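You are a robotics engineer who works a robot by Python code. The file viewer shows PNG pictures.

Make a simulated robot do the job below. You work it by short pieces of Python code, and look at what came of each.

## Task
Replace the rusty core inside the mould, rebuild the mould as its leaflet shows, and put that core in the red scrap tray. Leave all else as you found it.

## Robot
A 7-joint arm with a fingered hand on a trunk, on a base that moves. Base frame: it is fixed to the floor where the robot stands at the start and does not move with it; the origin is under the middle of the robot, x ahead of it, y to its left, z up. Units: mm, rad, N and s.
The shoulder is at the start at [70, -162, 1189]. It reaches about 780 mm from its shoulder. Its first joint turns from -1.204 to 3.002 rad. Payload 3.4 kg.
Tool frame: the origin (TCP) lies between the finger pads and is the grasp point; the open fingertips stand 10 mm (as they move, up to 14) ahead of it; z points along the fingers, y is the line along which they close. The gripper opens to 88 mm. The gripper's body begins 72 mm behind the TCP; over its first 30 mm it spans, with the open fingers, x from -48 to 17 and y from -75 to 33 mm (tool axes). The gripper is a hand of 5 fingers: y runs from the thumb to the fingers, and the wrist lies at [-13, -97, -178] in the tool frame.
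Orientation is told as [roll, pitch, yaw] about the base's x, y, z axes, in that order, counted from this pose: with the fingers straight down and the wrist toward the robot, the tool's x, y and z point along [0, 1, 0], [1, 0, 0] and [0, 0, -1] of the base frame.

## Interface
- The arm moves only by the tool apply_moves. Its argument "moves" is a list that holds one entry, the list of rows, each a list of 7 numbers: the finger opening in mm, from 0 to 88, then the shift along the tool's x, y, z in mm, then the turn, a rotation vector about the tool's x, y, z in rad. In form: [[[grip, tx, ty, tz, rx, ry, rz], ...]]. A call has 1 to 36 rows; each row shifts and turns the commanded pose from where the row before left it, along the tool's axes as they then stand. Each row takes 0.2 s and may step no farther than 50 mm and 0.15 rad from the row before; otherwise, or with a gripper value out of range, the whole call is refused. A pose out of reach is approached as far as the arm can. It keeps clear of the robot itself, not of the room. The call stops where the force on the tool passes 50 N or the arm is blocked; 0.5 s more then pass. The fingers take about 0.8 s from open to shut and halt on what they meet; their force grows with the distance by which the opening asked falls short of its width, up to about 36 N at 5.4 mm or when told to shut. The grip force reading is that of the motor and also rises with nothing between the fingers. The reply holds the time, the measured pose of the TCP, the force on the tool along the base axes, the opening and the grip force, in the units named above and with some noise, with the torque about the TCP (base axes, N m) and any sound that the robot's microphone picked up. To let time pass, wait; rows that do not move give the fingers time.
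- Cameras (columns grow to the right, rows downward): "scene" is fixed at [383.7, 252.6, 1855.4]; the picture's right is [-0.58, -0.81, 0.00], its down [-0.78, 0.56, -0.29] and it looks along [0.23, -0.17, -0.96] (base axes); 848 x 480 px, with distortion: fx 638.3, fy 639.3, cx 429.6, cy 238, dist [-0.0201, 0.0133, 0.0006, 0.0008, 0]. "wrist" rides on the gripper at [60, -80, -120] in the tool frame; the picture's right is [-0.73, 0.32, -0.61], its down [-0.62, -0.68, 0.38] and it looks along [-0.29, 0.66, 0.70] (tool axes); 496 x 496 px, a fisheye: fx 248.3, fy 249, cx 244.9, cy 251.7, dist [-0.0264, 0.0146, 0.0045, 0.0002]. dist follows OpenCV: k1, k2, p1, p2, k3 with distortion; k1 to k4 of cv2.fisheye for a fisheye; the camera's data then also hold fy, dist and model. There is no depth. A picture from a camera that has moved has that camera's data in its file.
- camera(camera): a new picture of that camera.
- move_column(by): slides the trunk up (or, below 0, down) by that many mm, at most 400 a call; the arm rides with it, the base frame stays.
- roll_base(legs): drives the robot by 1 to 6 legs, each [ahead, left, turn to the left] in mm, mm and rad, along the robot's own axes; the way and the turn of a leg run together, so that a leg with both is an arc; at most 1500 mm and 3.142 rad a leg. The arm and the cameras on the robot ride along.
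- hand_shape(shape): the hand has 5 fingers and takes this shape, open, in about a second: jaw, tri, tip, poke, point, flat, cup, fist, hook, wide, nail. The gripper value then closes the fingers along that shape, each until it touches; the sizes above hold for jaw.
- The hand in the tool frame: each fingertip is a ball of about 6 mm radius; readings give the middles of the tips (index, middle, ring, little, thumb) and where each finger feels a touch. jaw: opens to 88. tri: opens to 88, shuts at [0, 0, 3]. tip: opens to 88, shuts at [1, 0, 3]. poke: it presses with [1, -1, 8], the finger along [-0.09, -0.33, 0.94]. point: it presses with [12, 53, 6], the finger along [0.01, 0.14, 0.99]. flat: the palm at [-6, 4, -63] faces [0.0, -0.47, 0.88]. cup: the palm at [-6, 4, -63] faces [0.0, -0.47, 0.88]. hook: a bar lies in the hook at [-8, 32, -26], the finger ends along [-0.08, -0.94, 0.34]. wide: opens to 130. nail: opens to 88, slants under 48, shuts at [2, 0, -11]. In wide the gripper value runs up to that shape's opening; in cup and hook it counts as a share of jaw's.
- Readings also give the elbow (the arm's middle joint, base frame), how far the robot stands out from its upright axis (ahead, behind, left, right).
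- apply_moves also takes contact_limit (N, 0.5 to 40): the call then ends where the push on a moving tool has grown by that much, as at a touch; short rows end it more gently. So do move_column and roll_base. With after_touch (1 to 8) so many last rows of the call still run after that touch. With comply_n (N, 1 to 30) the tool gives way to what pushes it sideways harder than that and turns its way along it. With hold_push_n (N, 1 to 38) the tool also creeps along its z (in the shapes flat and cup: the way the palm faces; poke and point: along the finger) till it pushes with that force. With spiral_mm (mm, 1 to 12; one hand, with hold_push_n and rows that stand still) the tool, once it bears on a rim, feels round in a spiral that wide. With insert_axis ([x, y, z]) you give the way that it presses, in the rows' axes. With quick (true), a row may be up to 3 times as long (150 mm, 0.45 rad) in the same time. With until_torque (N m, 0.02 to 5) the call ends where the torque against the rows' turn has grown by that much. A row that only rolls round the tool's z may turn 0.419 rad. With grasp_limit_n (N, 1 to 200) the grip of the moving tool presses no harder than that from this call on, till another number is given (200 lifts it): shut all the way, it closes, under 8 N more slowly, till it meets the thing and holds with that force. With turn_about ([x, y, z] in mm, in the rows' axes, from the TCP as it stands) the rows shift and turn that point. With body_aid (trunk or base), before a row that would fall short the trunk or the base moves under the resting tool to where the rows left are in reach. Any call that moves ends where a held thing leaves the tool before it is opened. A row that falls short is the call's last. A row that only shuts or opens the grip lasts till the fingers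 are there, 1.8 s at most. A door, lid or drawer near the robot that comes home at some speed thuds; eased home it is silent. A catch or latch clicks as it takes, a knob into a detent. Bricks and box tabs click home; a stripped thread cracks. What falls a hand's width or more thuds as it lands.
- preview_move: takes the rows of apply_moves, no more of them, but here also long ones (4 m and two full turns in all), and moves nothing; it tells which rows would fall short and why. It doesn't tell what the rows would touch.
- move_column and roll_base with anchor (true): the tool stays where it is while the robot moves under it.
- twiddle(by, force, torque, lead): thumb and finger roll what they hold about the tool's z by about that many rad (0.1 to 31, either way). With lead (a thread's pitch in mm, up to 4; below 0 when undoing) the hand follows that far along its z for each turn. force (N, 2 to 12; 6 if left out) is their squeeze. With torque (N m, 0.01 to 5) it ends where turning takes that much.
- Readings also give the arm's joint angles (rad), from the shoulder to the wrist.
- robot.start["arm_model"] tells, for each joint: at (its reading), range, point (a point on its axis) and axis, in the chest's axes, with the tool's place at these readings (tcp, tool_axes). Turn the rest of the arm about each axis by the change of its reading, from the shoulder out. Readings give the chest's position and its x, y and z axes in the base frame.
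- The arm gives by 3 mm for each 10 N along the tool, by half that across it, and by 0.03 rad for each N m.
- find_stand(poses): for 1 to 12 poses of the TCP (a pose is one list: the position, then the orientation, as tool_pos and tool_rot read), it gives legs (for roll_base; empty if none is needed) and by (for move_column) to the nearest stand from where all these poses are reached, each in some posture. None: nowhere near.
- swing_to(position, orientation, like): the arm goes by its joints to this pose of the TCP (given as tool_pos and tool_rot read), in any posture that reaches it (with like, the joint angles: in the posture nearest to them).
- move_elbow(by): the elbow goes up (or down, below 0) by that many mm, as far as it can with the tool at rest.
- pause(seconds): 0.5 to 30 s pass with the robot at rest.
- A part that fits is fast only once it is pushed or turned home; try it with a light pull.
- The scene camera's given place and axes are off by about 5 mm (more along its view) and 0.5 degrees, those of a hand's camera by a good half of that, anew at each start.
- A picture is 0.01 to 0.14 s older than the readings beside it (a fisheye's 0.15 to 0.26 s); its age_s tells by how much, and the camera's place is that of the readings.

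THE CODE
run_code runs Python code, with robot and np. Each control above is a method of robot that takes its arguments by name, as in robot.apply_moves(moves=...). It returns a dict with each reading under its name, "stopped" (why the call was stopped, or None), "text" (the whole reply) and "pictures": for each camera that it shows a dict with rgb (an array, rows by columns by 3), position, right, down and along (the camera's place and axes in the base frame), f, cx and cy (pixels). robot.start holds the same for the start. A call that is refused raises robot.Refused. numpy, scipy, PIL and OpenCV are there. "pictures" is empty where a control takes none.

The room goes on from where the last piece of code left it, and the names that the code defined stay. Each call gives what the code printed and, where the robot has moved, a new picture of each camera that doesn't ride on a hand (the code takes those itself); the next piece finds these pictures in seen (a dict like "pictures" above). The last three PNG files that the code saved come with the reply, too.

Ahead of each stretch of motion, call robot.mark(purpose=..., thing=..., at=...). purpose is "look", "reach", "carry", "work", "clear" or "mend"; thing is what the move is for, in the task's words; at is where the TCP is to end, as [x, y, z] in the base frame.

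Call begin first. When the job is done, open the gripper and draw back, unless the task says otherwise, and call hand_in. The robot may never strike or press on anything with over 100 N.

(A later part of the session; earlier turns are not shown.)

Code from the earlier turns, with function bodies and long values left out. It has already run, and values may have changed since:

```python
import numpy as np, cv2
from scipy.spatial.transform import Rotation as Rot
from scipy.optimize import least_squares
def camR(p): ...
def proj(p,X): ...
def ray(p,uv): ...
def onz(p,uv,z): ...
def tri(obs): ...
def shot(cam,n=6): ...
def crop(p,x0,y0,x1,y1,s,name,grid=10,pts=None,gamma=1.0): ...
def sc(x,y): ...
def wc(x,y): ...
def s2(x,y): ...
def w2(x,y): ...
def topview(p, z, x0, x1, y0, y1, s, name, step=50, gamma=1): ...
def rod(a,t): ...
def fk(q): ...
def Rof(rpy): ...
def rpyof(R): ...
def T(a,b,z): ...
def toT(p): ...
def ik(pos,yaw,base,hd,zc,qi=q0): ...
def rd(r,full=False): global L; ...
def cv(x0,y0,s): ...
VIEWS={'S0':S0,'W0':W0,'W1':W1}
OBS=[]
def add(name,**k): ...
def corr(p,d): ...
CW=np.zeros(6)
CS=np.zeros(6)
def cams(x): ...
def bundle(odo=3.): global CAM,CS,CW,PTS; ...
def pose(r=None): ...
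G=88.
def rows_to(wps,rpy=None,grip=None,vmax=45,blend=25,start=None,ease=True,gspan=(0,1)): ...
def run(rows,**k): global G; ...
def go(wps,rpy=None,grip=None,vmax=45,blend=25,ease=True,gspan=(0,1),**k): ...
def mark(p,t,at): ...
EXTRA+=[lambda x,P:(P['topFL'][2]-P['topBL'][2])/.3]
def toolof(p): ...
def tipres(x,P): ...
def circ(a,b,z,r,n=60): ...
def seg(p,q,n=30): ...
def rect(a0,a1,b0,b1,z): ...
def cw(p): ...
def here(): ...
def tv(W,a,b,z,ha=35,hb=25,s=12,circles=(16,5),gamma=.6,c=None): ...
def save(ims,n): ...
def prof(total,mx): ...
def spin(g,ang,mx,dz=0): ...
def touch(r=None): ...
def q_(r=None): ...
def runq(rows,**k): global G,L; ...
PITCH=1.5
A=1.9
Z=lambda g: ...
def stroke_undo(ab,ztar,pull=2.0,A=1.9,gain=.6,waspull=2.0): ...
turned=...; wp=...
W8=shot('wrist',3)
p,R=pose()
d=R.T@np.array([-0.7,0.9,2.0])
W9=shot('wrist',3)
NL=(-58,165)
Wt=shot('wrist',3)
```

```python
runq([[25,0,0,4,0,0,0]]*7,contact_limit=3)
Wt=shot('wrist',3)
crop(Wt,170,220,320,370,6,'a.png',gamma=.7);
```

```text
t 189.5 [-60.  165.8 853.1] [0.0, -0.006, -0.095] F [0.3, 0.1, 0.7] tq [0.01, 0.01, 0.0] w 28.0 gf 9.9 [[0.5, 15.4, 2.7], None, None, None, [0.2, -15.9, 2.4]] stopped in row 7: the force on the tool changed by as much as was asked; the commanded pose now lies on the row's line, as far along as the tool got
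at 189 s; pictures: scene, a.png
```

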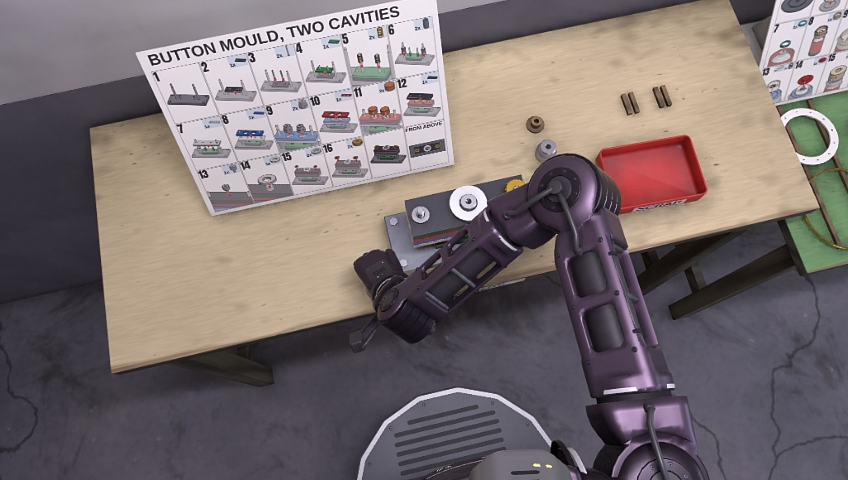

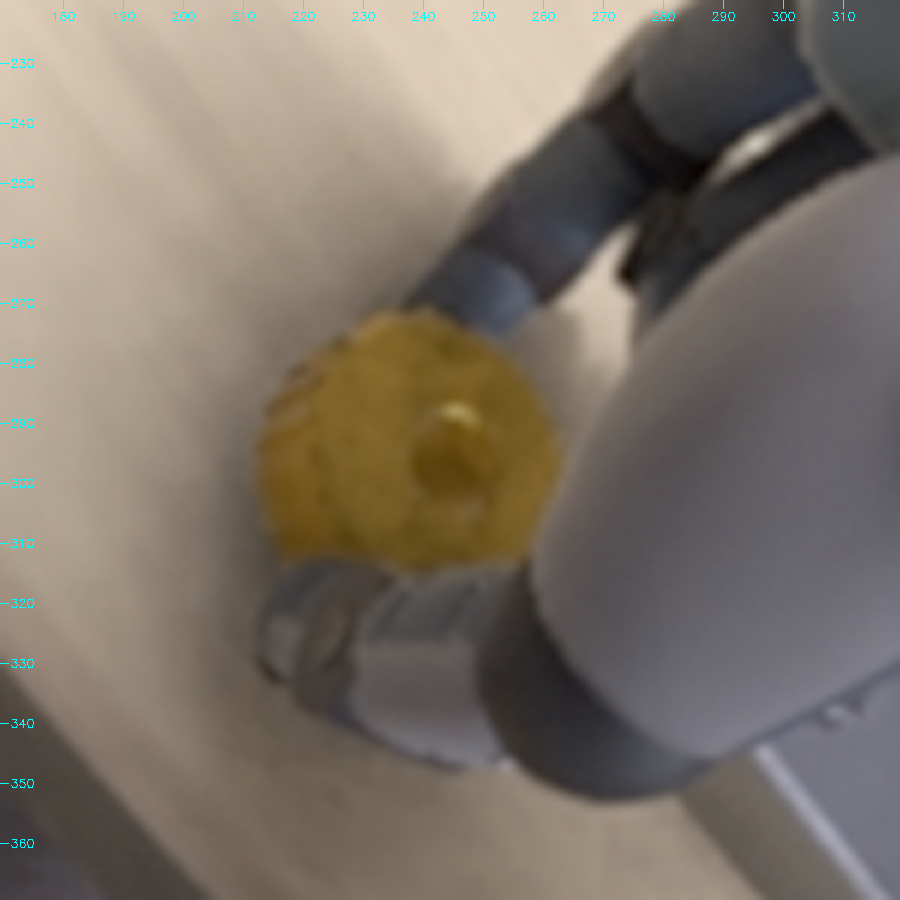

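```python
def prev(poses,start=None):
    p,R=start or pose();rows=[]
    for X,yaw in poses:
        R2=Rof([0,0,yaw]);rows.append([44]+(R.T@(X-p)).tolist()+Rot.from_matrix(R.T@R2).as_rotvec().tolist());p,R=X,R2
    print(robot.preview_move(moves=[rows])['text'].split('fingertips')[0])
SR=(-0.6,-70.2);SL=(-0.9,74.6)
prev([(T(-58,165,1030),-.1),(T(*SR,1030),-1.6),(T(*SR,989),-1.6),(T(*SR,989),-1.8),(T(*SR,989),-2.0),(T(*SR,989),-.5),(T(*SR,989),-.2),(T(*SR,989),0),(T(*SR,989),.15),(T(*SR,989),.3)])
```

```text
every row is in reach
at 189 s; pictures: scene
```

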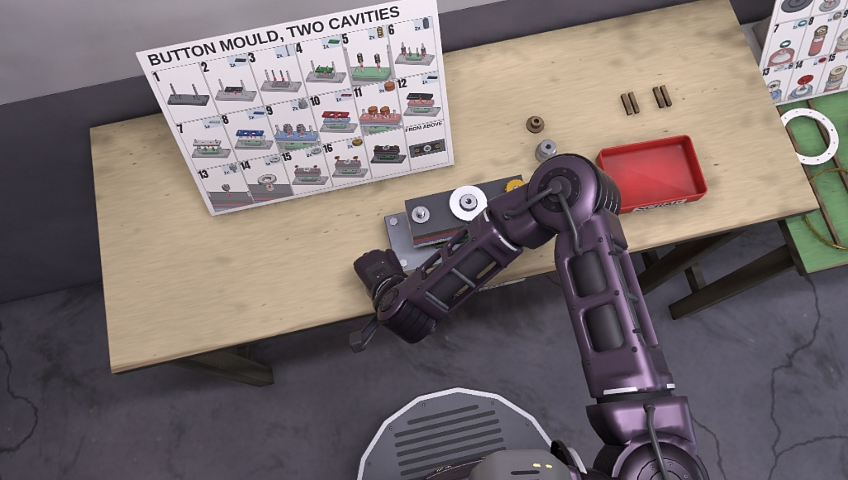

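```python
def rows_multi(wps,yaws,grips=None,vmax=45,blend=25,start=None,wmax=.13,ease_end=True):
    """rounded polyline; yaw and grip given per waypoint, interpolated along the path"""
    p0,Ra=start or pose();rp0=rpyof(Ra)
    P=[p0]+[np.array(w,float) for w in wps];Y=[rp0[2]]+list(yaws);Gs=[G]+list(grips if grips is not None else [G]*len(wps))
    V=np.array([np.r_[P[i],Y[i],Gs[i]] for i in range(len(P))]);pts=[V[0]]
    for i in range(1,len(V)-1):
        a,b,c=V[i-1],V[i],V[i+1];la=np.linalg.norm((b-a)[:3])+1e-6;lc=np.linalg.norm((c-b)[:3])+1e-6
        bl=blend[i-1] if hasattr(blend,'__len__') else blend
        d=min(bl,la*(.5 if i>1 else .9),lc*(.5 if i<len(V)-2 else .9))
        s=b+(a-b)/la*d;e=b+(c-b)/lc*d
        for t in np.linspace(0,1,12): pts.append((1-t)**2*s+2*t*(1-t)*b+t*t*e)
    pts.append(V[-1]);pts=np.array(pts);df=np.diff(pts,axis=0)
    cost=np.maximum(np.linalg.norm(df[:,:3],axis=1)/vmax,np.abs(df[:,3])/wmax)+1e-9
    s_=np.r_[0,np.cumsum(cost)];n=1
    while True:
        w=np.minimum(np.minimum(np.arange(n)+1,(n-np.arange(n)) if ease_end else 9),3.);w/=w.sum()
        if w.max()*s_[-1]<=1: break
        n+=1
    rows=[];pp,Rp=p0,Ra
    for f in np.cumsum(w):
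        v=np.array([np.interp(f*s_[-1],s_,pts[:,k]) for k in range(5)]);k=max(0,1-2*f)
        R=Rof([rp0[0]*k,rp0[1]*k,v[3]])
        rows.append([float(v[4])]+(Rp.T@(v[:3]-pp)).tolist()+Rot.from_matrix(Rp.T@R).as_rotvec().tolist());pp,Rp=v[:3],R
    return rows
def mv(wps,yaws,grips=None,vmax=45,blend=25,**k): return runq(rows_multi(wps,yaws,grips,vmax,blend),**k)
NLp=toT(L['tool_pos']);ZT=843.8
mark('clear','left nut of the mould',T(NLp[0],NLp[1],880))
runq([[44,0,0,-0.5,0,0,0],Z(44)])
mark('reach','right nut of the mould',T(*SR,988))
mv([T(NLp[0],NLp[1],890),T(-45,155,1035),T(*SR,1035),T(*SR,1012)],[-.1,-.3,-1.65,-1.65],[44,44,46,46],blend=[20,60,20])
Wt=shot('wrist',3);print(L['joint angles'])
print(toT(toolof(Wt)[0]))
save([tv(Wt,*SR,993,ha=30,hb=30)],'a.png');crop(Wt,150,200,350,400,5,'b.png',gamma=.7);
```

```text
t 191.0 [-59.8 165.7 853.2] [0.0, -0.006, -0.095] F [0.2, 0.6, -0.3] tq [0.0, 0.04, 0.0] w 43.9 gf 0.1 None None
t 194.9 [  -1.2  -70.7 1011.5] [-0.009, 0.003, -1.651] F [-0.7, 0.0, 0.8] tq [0.0, 0.0, 0.06] w 44.5 gf 0.1 None None
[2.271, 0.304, -2.499, 1.957, -1.466, 1.323, -0.567]
[  -2.73704547  -71.12610481 1012.46692874]
at 195 s; pictures: scene, a.png, b.png
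```

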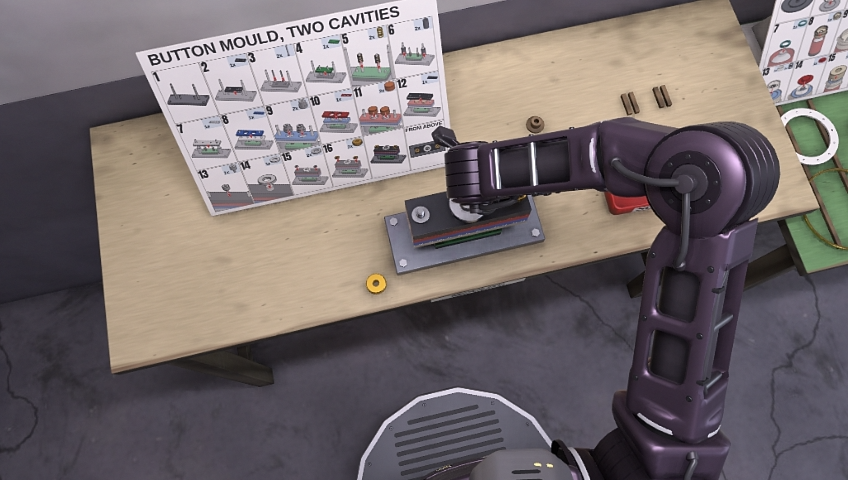

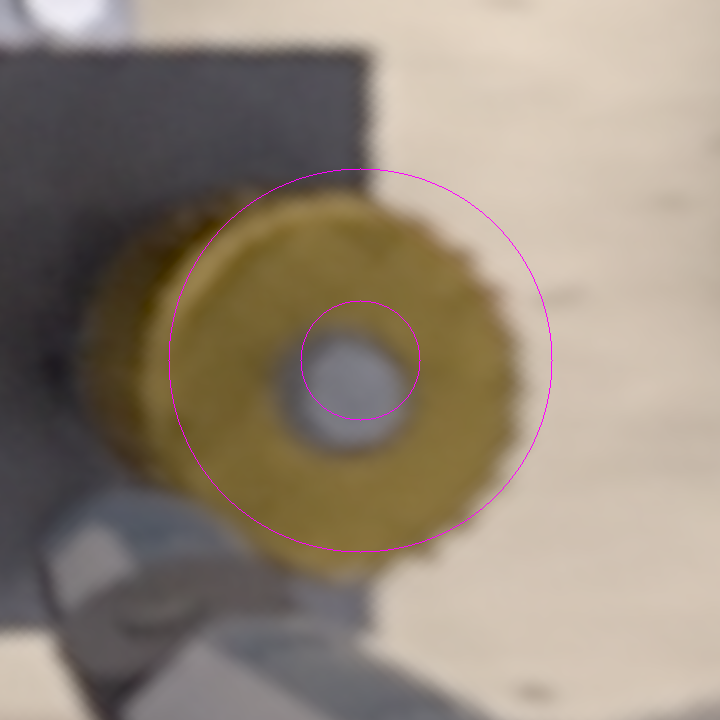

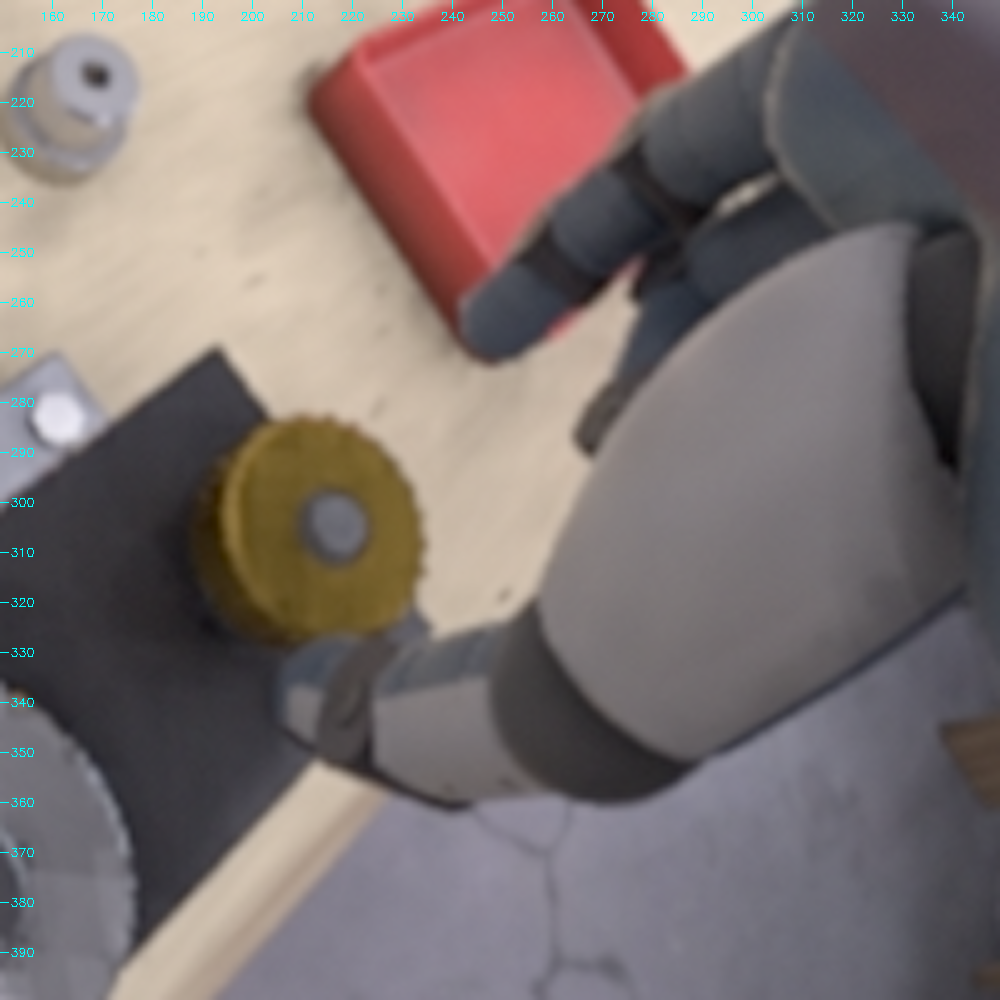

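```python
Wr=Wt
p,R=toolof(Wt);q=toT(p)
rows=rows_multi([T(q[0],q[1]+1.5,1000),T(q[0],q[1]+1.5,988)],[-1.65,-1.65],[44,44],vmax=14,start=(p,R))
runq(rows+[Z(24),Z(24)],grasp_limit_n=16)
Wt=shot('wrist',3);crop(Wt,170,220,320,370,6,'a.png',gamma=.7);
```

```text
t 197.6 [ -1.3 -69.8 987.1] [-0.001, -0.003, -1.65] F [-0.91, -0.94, -0.03] tq [-0.06, 0.01, 0.0] w 25.3 gf 11.0 [[1.6, 15.0, 3.1], None, None, None, [-0.2, -15.1, 2.0]] None
at 198 s; pictures: scene, a.png
```

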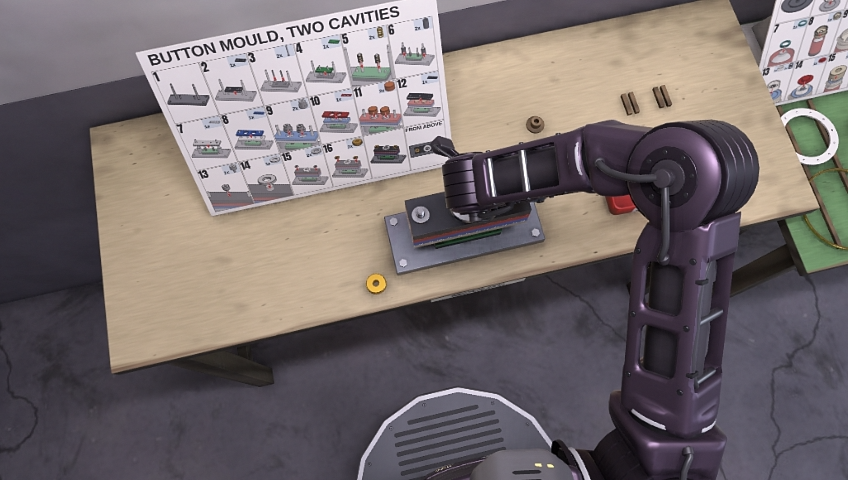

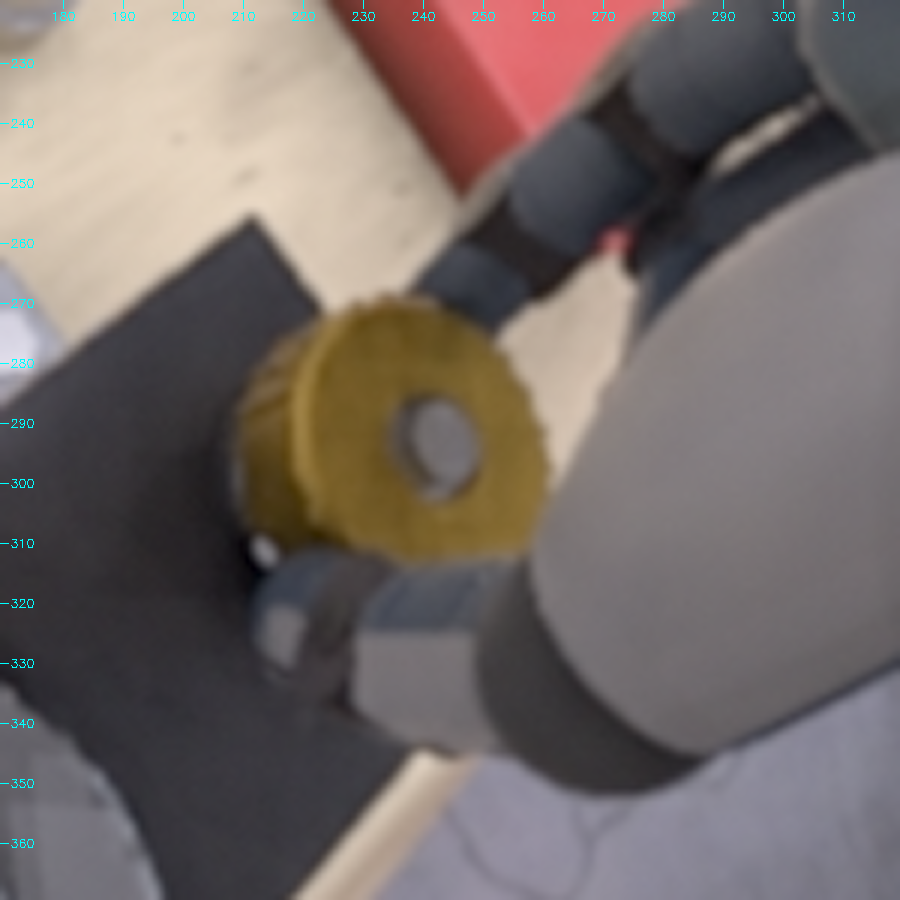

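```python
def stroke(ab,ztar,sgn,A=1.9,pull=0.,waspull=0.,gain=.6,g=25,yaw0=None,mx=.2,**k):
    """open, swing back, grip, turn. sgn -1 undo, +1 tighten. ztar: TCP height at the grip"""
    p,R=pose()
    e=T(ab[0],ab[1],ztar)-p
    e[:2]*=gain
    e[2]=-waspull+gain*(e[2]+waspull*0.5)
    d=R.T@e
    tilt=Rot.from_matrix(R.T@Rof([0,0,L['tool_rot'][2]])).as_rotvec()*.4
    Bk=-sgn*A if yaw0 is None else L['tool_rot'][2]-yaw0
    f=np.sign(Bk)*.1
    rows=[Z(42),[42,*d.tolist(),float(tilt[0]),float(tilt[1]),float(f)]]+spin(42,Bk-f,.36)+[Z(g)]+spin(g,sgn*A,mx,dz=sgn*PITCH*A/6.283-pull)
    return runq(rows,**k)
mark('work','right nut of the mould',T(*SR,995))
SR=(-1.3,-69.8)
runq(spin(22,-A,.2,dz=-PITCH*A/6.283),until_torque=.3);turned=A
Wt=shot('wrist',3);crop(Wt,170,220,320,370,6,'a.png',gamma=.7);
```

```text
t 200.2 [  0.  -70.3 988.7] [-0.001, -0.002, 0.248] F [-2.4, 0.5, -1.6] tq [0.0, 0.0, -0.05] w 24.9 gf 16.2 [[1.7, 13.2, 3.0], None, None, None, [1.4, -16.3, 2.3]] None
at 200 s; pictures: scene, a.png
```

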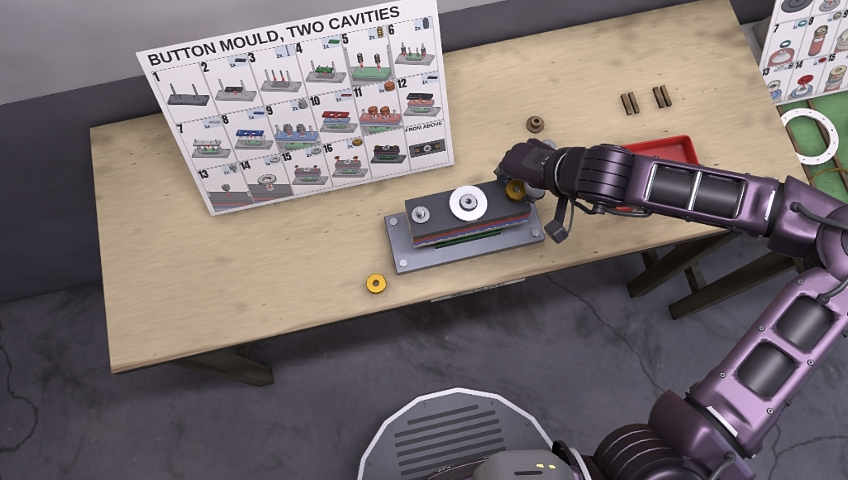

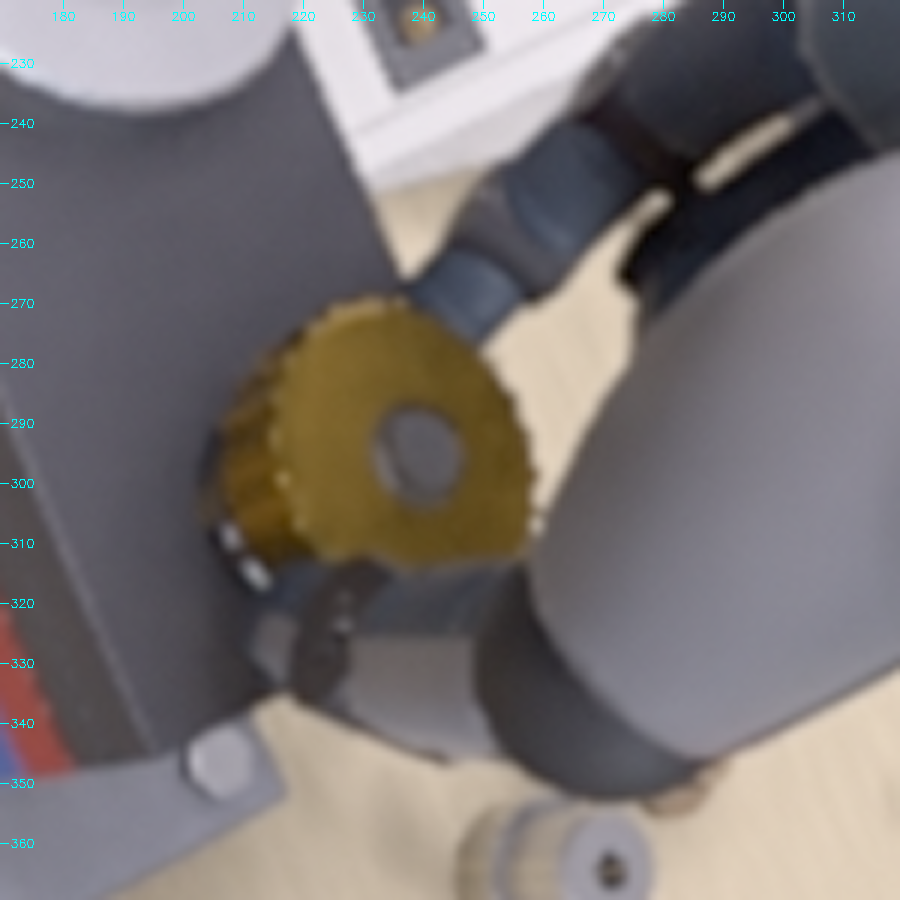

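```python
SR=(-1.5,-70.0);wp=0
for i in range(13):
    pl=2.0 if turned>2.4*6.283 else 0
    stroke(SR,987.7+turned/6.283*PITCH,-1,pull=pl,waspull=wp,yaw0=-1.68,g=24,grasp_limit_n=12);wp=pl;turned+=A
    if L['stopped'] or (pl>0 and L['contact_force'][2]>-1.0): break
print(turned/6.283)
Wt=shot('wrist',3);crop(Wt,170,220,320,370,6,'a.png',gamma=.7);
```

```text
t 206.7 [ -2.4 -68.6 989.5] [-0.005, -0.006, 0.224] F [-1.5, 4.5, 0.9] tq [-0.03, -0.03, -0.03] w 27.2 gf 12.6 [[0.2, 14.6, 3.3], None, None, None, [0.0, -15.9, 1.9]] None
t 213.0 [ -0.1 -70.2 988.1] [0.0, -0.004, 0.219] F [-1.1, 3.3, 0.2] tq [-0.02, 0.02, -0.04] w 26.2 gf 11.9 [[-0.3, 14.4, 2.9], None, None, None, [1.6, -16.1, 1.5]] None
t 219.4 [ -0.9 -69.6 988.8] [0.0, 0.003, 0.222] F [-0.1, 1.8, 0.6] tq [-0.02, 0.03, -0.02] w 25.0 gf 9.4 [[1.6, 14.7, 2.5], None, None, None, [1.0, -17.5, 1.9]] None
t 225.7 [ -1.5 -69.6 988.7] [-0.001, -0.001, 0.217] F [1.2, 1.5, -0.6] tq [0.02, 0.01, -0.06] w 25.9 gf 11.4 [[0.1, 15.3, 3.7], None, None, None, [0.0, -15.6, 1.4]] None
t 232.0 [ -0.9 -70.7 989.8] [0.001, 0.002, 0.221] F [2.2, -1.8, 0.1] tq [0.0, -0.05, -0.05] w 26.4 gf 11.6 [[0.4, 14.8, 2.7], None, None, None, [-1.3, -15.7, 2.3]] None
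t 238.7 [ -1.6 -69.8 989.8] [-0.001, 0.002, 0.219] F [1.3, -1.0, 2.0] tq [0.0, -0.03, -0.04] w 26.8 gf 6.1 [[-0.7, 15.1, 3.1], None, None, None, [0.0, -15.8, 1.6]] None
t 245.0 [ -1.8 -70.5 990.2] [0.003, 0.002, 0.221] F [0.4, -1.8, 0.6] tq [0.02, -0.02, -0.03] w 26.8 gf 11.8 [[0.3, 16.4, 2.6], None, None, None, [0.4, -15.0, 1.7]] None
t 251.4 [ -1.5 -69.3 991.3] [0.002, 0.004, 0.217] F [0.4, -1.2, -3.2] tq [-0.03, -0.05, -0.02] w 26.1 gf 11.9 [[-0.8, 15.2, 2.9], None, None, None, [0.9, -15.5, 2.0]] None
t 257.8 [ -0.5 -70.1 991.1] [-0.001, 0.0, 0.219] F [0.8, -1.9, -2.6] tq [-0.02, -0.06, -0.05] w 26.0 gf 12.2 [[0.8, 15.5, 2.7], None, None, None, [0.0, -15.8, 2.2]] None
t 264.6 [ -1.8 -69.8 993.5] [0.001, -0.002, 0.219] F [1.4, -1.0, -3.5] tq [0.03, 0.0, -0.04] w 26.6 gf 10.4 [[-0.5, 16.0, 3.0], None, None, None, [-0.1, -15.7, 2.0]] None
t 270.9 [ -1.3 -70.3 992.6] [0.0, 0.0, 0.227] F [0.3, -2.0, -3.8] tq [0.01, 0.02, -0.03] w 25.9 gf 11.6 [[0.3, 15.3, 3.1], None, None, None, [-0.8, -16.4, 2.0]] None
t 277.4 [ -2.  -69.9 995.4] [-0.004, 0.0, 0.222] F [1.0, -2.0, -4.3] tq [0.01, -0.01, -0.01] w 25.0 gf 9.6 [[-0.1, 16.2, 4.2], None, None, None, [0.0, -16.1, 1.7]] None
t 284.2 [ -2.5 -69.5 994.5] [0.001, 0.002, 0.215] F [-0.8, -0.4, -0.6] tq [0.03, 0.0, 0.0] w 26.4 gf 12.0 [[1.5, 15.1, 3.2], None, None, None, [-1.3, -15.9, 2.0]] None
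4.233646347286327
at 284 s; pictures: scene, a.png
```

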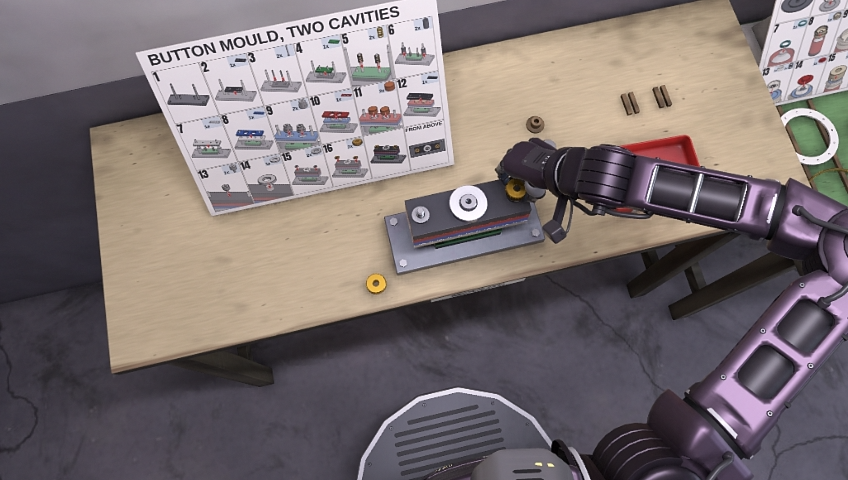

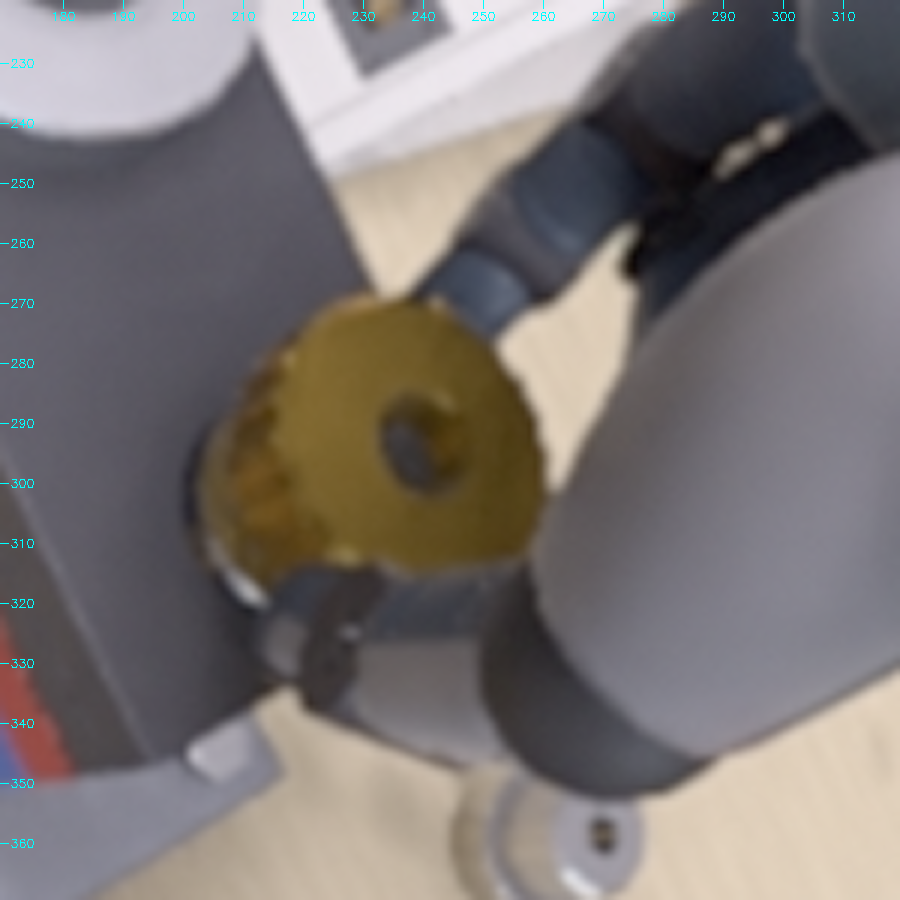

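```python
NR=(-52,-168)
mark('carry','right nut of the mould',T(*NR,853))
runq([[24,0,0,-4,0,0,0]]*5,contact_limit=6)
if not L['stopped']:
    prev([(T(*NR,1010),-.4),(T(*NR,853),-.4)])
    mv([T(-2,-80,1025),T(*NR,1005),T(*NR,862)],[.15,-.4,-.4],blend=[10,60])
    runq([[24,0,0,3,0,0,0]]*5,contact_limit=2.5)
Wt=shot('wrist',3);crop(Wt,170,220,320,370,6,'a.png',gamma=.7);
```

```text
t 285.6 [  -1.9  -71.5 1014.7] [0.0, 0.003, 0.213] F [-0.8, 0.5, -0.3] tq [-0.05, 0.0, -0.02] w 26.1 gf 11.6 [[0.9, 14.9, 2.4], None, None, None, [1.3, -15.6, 1.7]] None
every row is in reach

t 288.8 [ -54.  -165.3  861.7] [0.002, -0.003, -0.394] F [0.2, -0.4, 0.1] tq [-0.01, 0.0, 0.0] w 26.7 gf 11.4 [[0.8, 14.5, 3.3], None, None, None, [0.7, -16.2, 1.8]] None
t 290.4 [ -53.8 -165.8  853.5] [0.002, -0.003, -0.394] F [0.3, -0.8, -0.4] tq [-0.01, -0.01, 0.02] w 26.8 gf 12.0 [[1.0, 15.7, 2.6], None, None, None, [0.8, -16.8, 2.5]] stopped in row 5: the force on the tool changed by as much as was asked; the commanded pose now lies on the row's line, as far along as the tool got
at 290 s; pictures: scene, a.png
```

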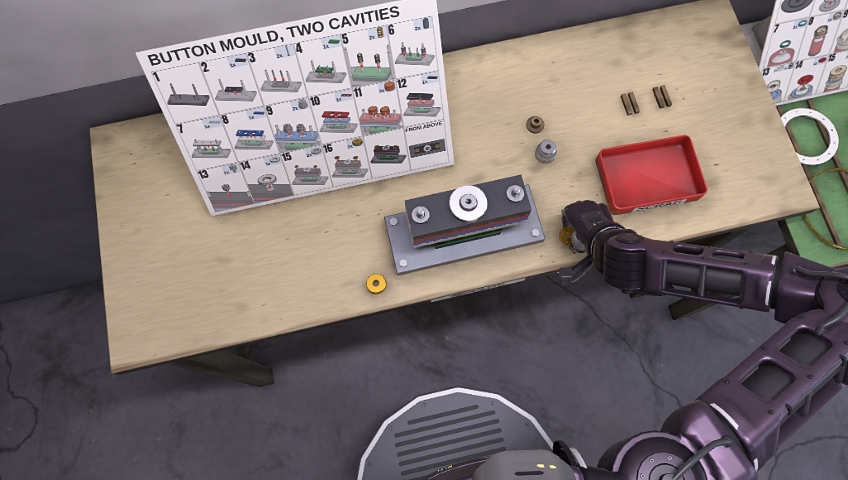

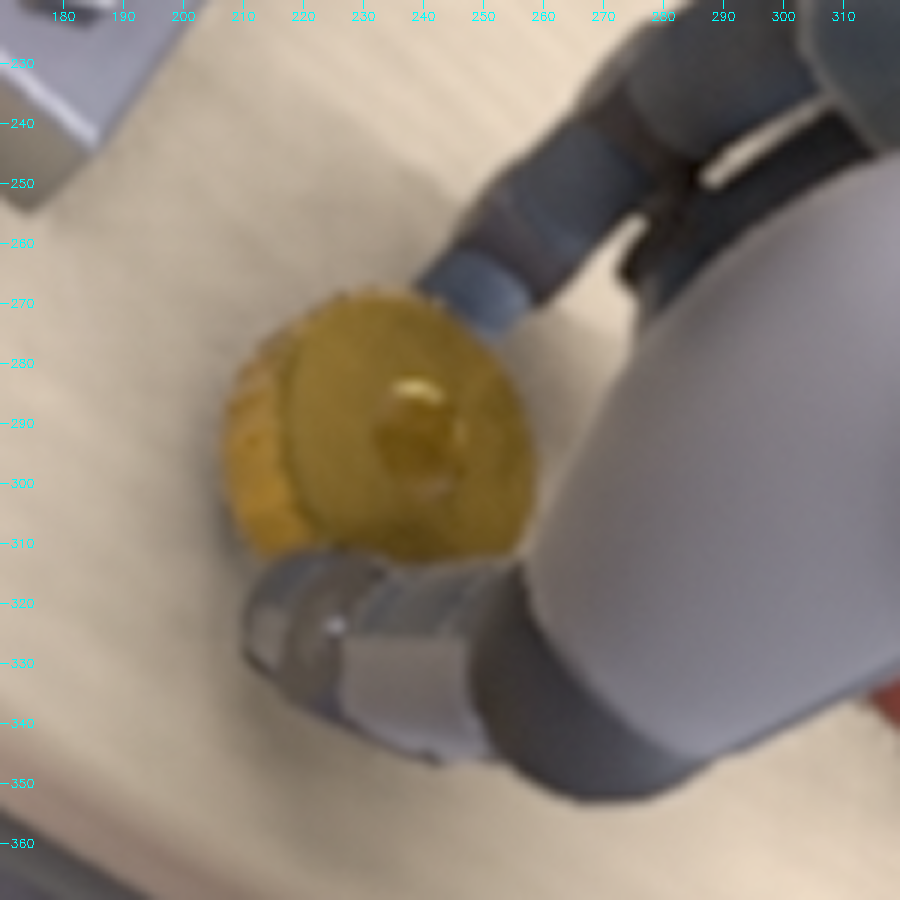

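```python
NRp=toT(L['tool_pos'])
W10=shot('wrist',8);S1=shot('scene',8)
crop(W10,0,0,496,496,2,'a.png',grid=50)
crop(W10,130,20,350,260,7,'b.png',gamma=.8,grid=20)
crop(S1,375,165,555,285,9,'c.png');
```

```text
at 290 s; pictures: a.png, b.png, c.png
```

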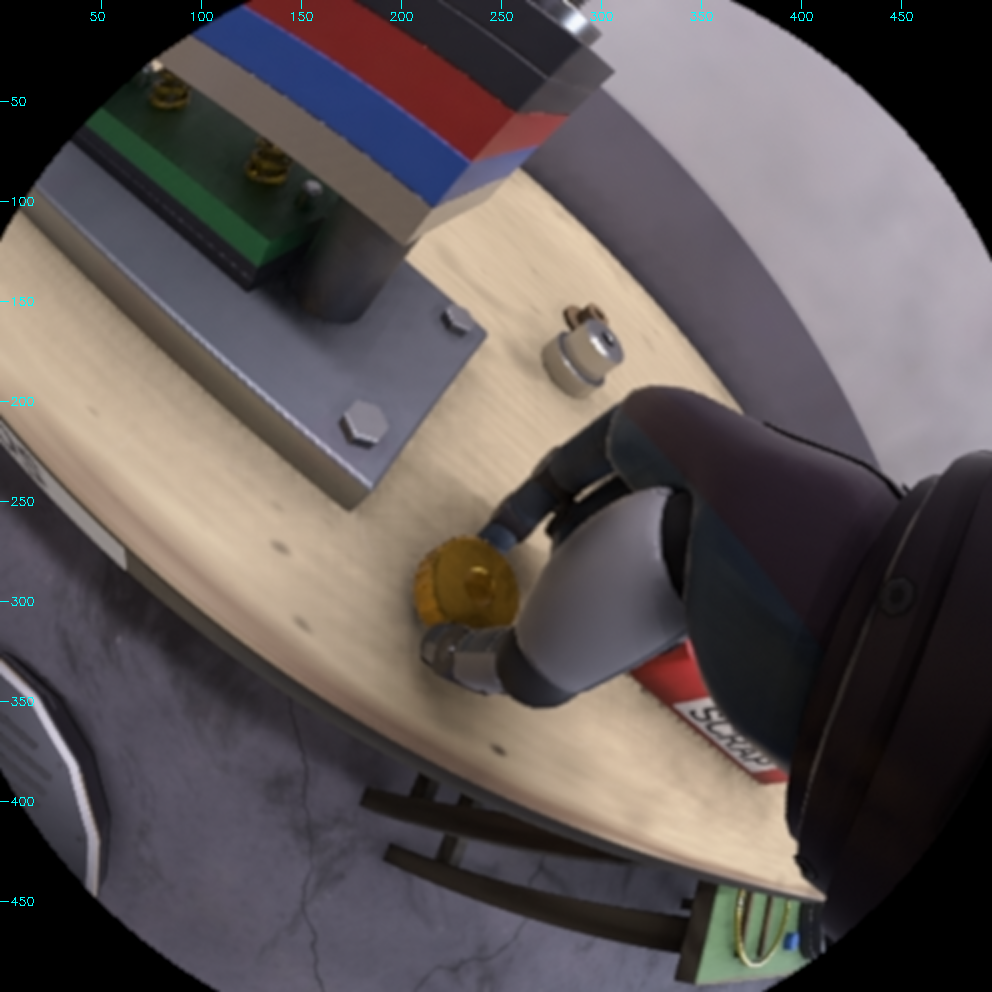

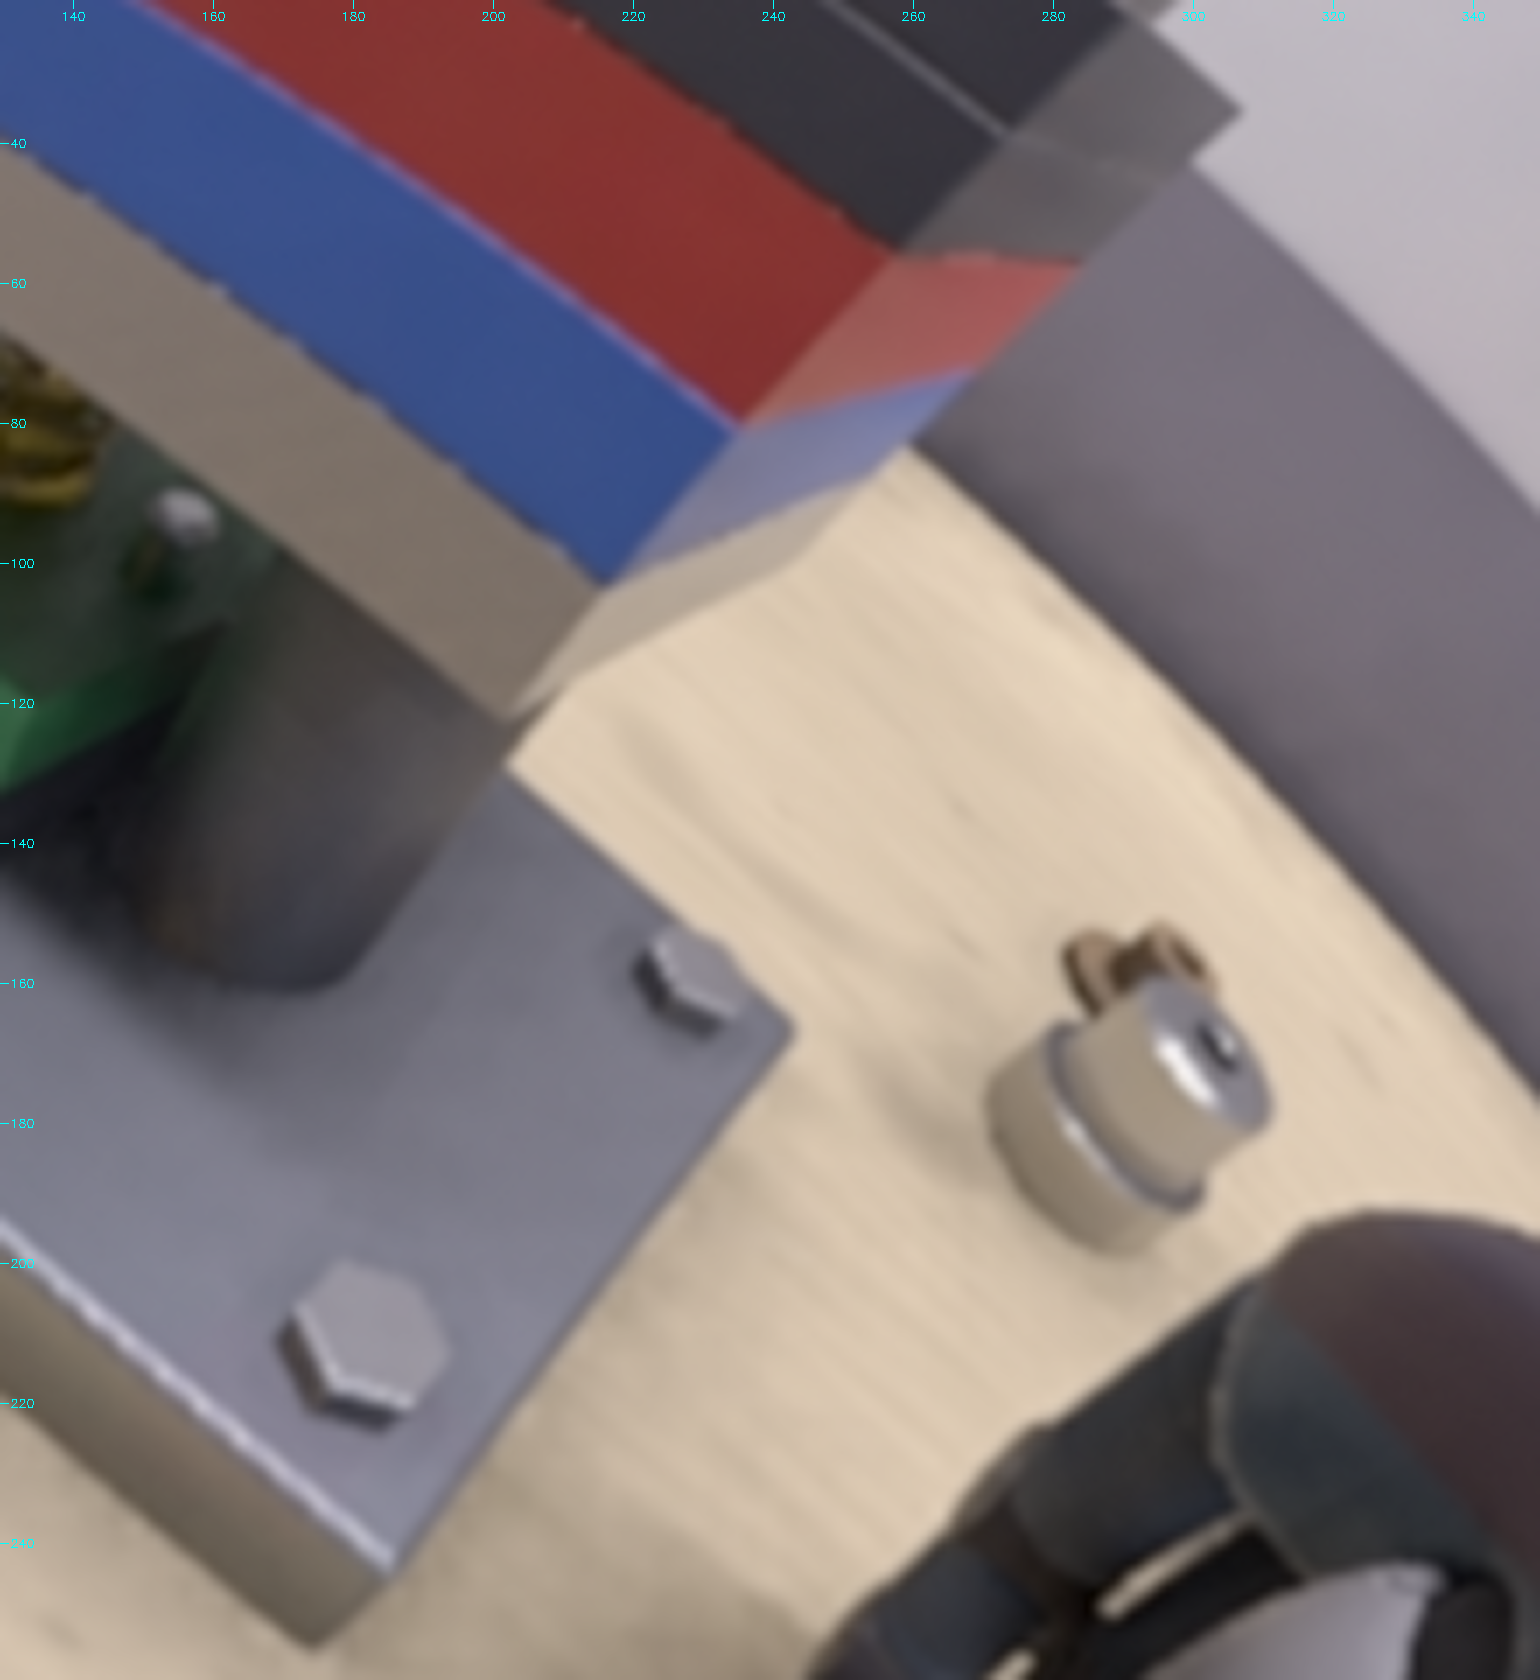

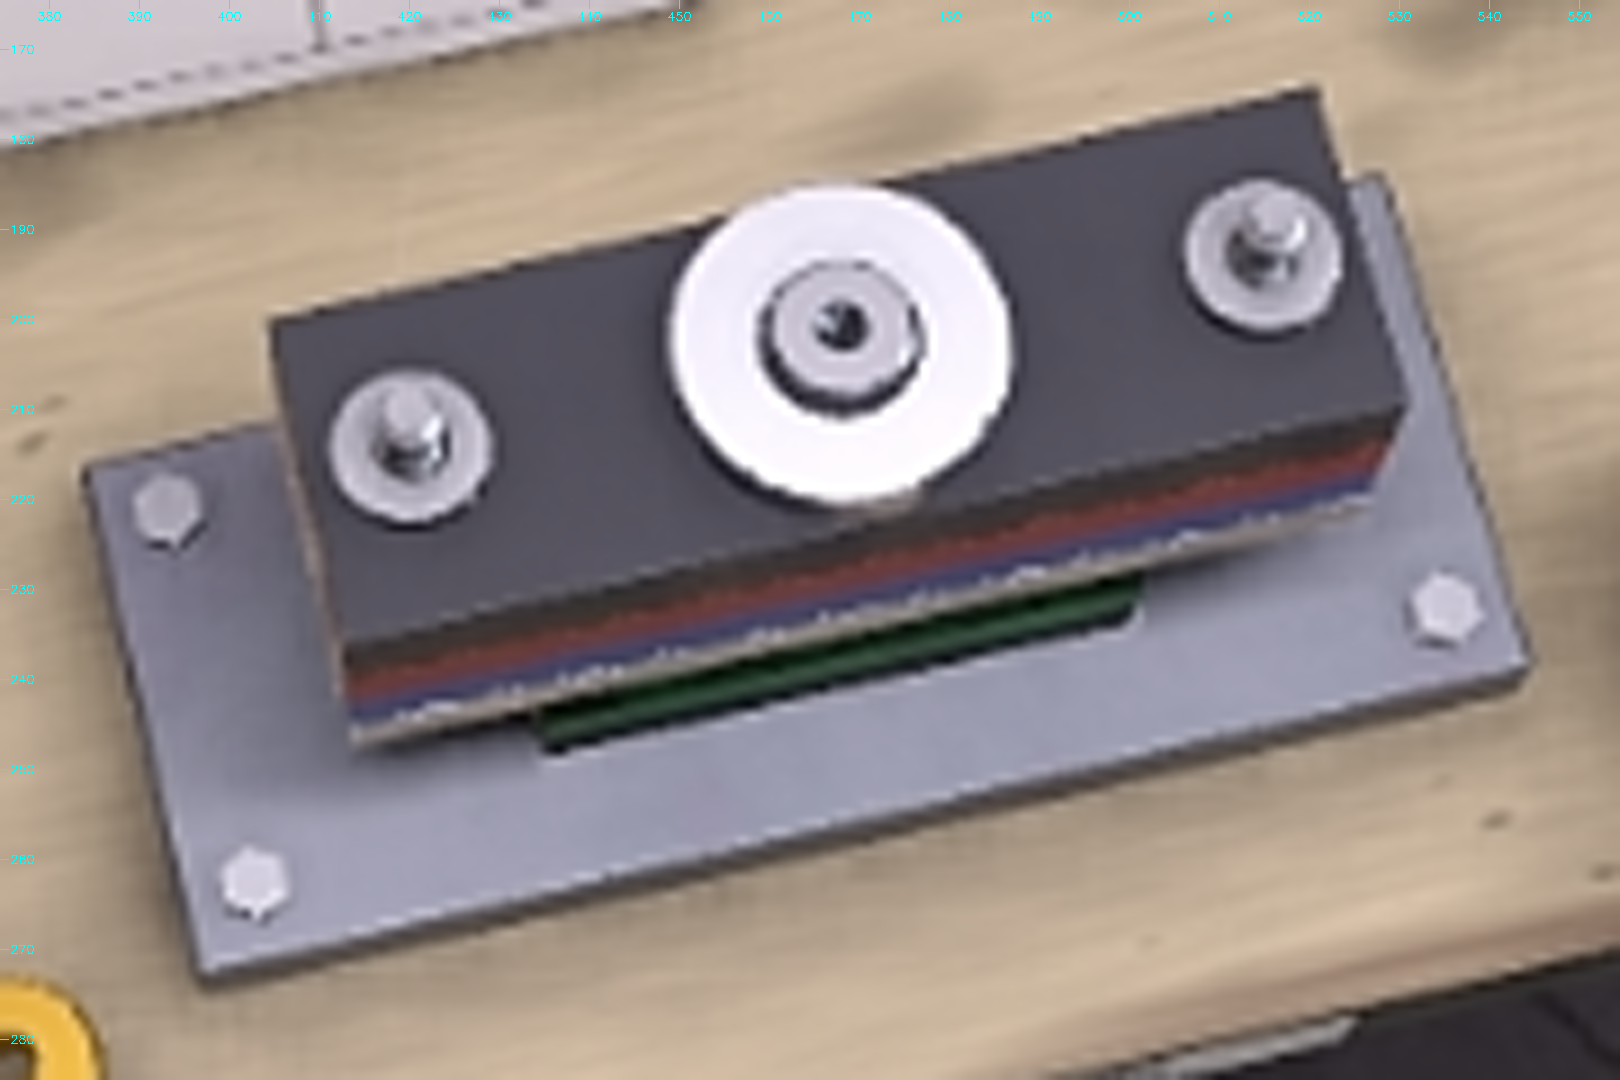

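```python
VIEWS['W10']=W10;VIEWS['Wr']=Wr
a=cv(130,20,7);b=cv(150,200,5)
add('boltFR',W10=a(372,1335));add('boltBR',W10=a(695,978),Wr=b(58,418));add('core',W10=a(1217,1046),Wr=b(96,74));add('topBR',W10=a(1243,110),Wr=b(218,345))
add('studR',Wr=b(340,525));add('stand',W10=a(1182,957))
add('baseFR',W10=a(390,1566),S0=sc(1530,662));add('baseBR',W10=a(797,1028),S0=sc(1385,172),Wr=b(57,353))
EXTRA+=[lambda x,P:(P['boltFL'][2]-P['boltBR'][2])/.3]
# each wrist view gets its own small pose error (reading noise)
def bundle2():
    global CW,CS,PTS,CAM
    names=sorted(set(o[0] for o in OBS));vs=[v for v in VIEWS if v[0]=='W']
    X0=np.array([tri([(VIEWS[v],uv) for n,v,uv in OBS if n==m])[0] for m in names])
    sig=np.r_[[3]*3,[.005]*3,5,5,10,[.009]*3,2,2,.003,np.tile([.8]*3+[.002]*3,len(vs))];N=len(sig)
    def cs(x):
        C=cams(x)
        for i,v in enumerate(vs): C[v]=corr(C[v],x[15+6*i:21+6*i])
        return C
    grp={v:([names.index(n) for n,w,uv in OBS if w==v],np.array([uv for n,w,uv in OBS if w==v])) for v in VIEWS}
    def f(x):
        C=cs(x);X=x[N:].reshape(-1,3);P=dict(zip(names,X))
        r=[((proj(C[v],X[g[0]])-g[1])/.4).ravel() for v,g in grp.items()]
        return np.r_[np.concatenate(r),x[:N]/sig,[v for e in EXTRA for v in np.atleast_1d(e(x,P))]]
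    s=least_squares(f,np.r_[CW,CS,np.zeros(N-12),X0.ravel()],x_scale=np.r_[sig,np.ones(X0.size)],loss='soft_l1')
    CW=s.x[:6];CS=s.x[6:12];CAM=cs(s.x);PTS=dict(zip(names,s.x[N:].reshape(-1,3)))
    cov=np.sqrt(np.diag(np.linalg.inv(s.jac.T@s.jac)))
    print('CW',CW.round(4),'CS',CS.round(4),'odo',s.x[12:15].round(4),'rms',np.sqrt(np.mean(s.fun[:2*len(OBS)]**2))*.4)
    for i,v in enumerate(vs): print(v,s.x[15+6*i:21+6*i].round(4))
    for i,n in enumerate(names):
        if n[0]!='l' and n not in('black','blue','copper','gold','green','red'): print(n,toT(PTS[n]).round(1),cov[N+3*i:N+3+3*i].round(1),[ (v,np.round(proj(CAM[v],PTS[n])[0]-uv,1).tolist()) for m,v,uv in OBS if m==n and np.abs(proj(CAM[v],PTS[n])[0]-uv).max()>.7])
EXTRA+=[lambda x,P:(toT(P['studL'])[:2]-[-1.2,74.6])/.8,lambda x,P:(toT(P['studR'])[:2]-[-1.3,-70.0])/.8]
bundle2()
def onvert(c,uv,a_,b_):
    v=ray(c,uv);P=T(a_,b_,0);t=((P-c['position'])[:2]@v[:2])/(v[:2]@v[:2]);X=c['position']+t*v;return round(X[2],1),round(np.linalg.norm((X-P)[:2]),1)
tb=toT(PTS['topBR'])
for n,uv in [('sup bottom',(505,722)),('blue bottom',(607,590)),('red bottom',(742,428)),('top bottom',(895,256)),('line',(1008,135))]: print(n,onvert(CAM['W10'],a(*uv),tb[0]-58,tb[1]))
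bf=toT(PTS['baseFR']);print('table',onvert(CAM['W10'],a(313,1650),bf[0],bf[1]))
```

```text
CW [ 1.5099  1.5308  4.6922 -0.0001 -0.0018  0.0035] CS [-1.0175  1.1077 -7.8666  0.0017  0.0026 -0.001 ] odo [ 1.2543  0.7496 -0.0008] rms 0.20718981882325926
W0 [ 0.3686 -0.48   -0.367  -0.0001 -0.0006 -0.0005]
W1 [ 0.764   0.0398  0.2581  0.     -0.0001  0.0004]
W2 [-0.4897  0.3749  0.3035 -0.0004  0.0003 -0.0001]
W10 [-0.1305  0.1594  0.2622  0.0005 -0.0011  0.0006]
Wr [-0.3549 -0.6324 -0.1995 -0.0004  0.0013  0.    ]
baseBR [  47.3 -122.2  857.7] [0.9 0.9 2.5] []
baseFL [-50.7 126.5 856.6] [1.  0.9 3.1] []
baseFR [ -49.6 -122.4  855.8] [1.2 1.1 3. ] []
boltBL [ 35.  113.5 862.3] [1.  0.9 2.4] []
boltBR [  33.7 -109.3  862.2] [0.9 0.9 2.4] []
boltFL [-37.8 113.3 862.3] [0.9 0.8 2.4] [('W0', [0.8, -0.3])]
boltFR [ -37.9 -109.2  862.4] [0.8 0.8 2.4] []
core [ 100.6 -169.4  873.1] [1.  1.1 2.5] []
rest1 [ 159.8 -343.4  844.6] [1.5 2.1 3. ] []
rest2 [ 159.8 -403.6  844.6] [1.6 2.2 3. ] []
sprue [ -2.    2.5 986.4] [0.8 1.1 2.6] []
stand [ 159.3 -167.4  855.8] [1.2 1.3 2.6] []
studL [ -1.6  74.6 992.8] [0.6 0.6 2.3] []
studR [ -1.9 -69.7 992.8] [0.6 0.6 2.3] []
topBL [ 27.   92.  969.5] [0.8 0.9 2.4] []
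topBR [ 26.4 -87.7 969.6] [0.8 0.7 2.3] []
topFL [-30.4  91.9 969.5] [0.7 0.8 2.4] [('S0', [0.3, -0.8])]
sup bottom (np.float64(909.6), np.float64(0.5))
blue bottom (np.float64(921.9), np.float64(0.5))
red bottom (np.float64(936.0), np.float64(0.6))
top bottom (np.float64(950.1), np.float64(0.5))
line (np.float64(959.8), np.float64(0.4))
table (np.float64(838.7), np.float64(0.5))
at 290 s; pictures: none, as the robot has not moved
```

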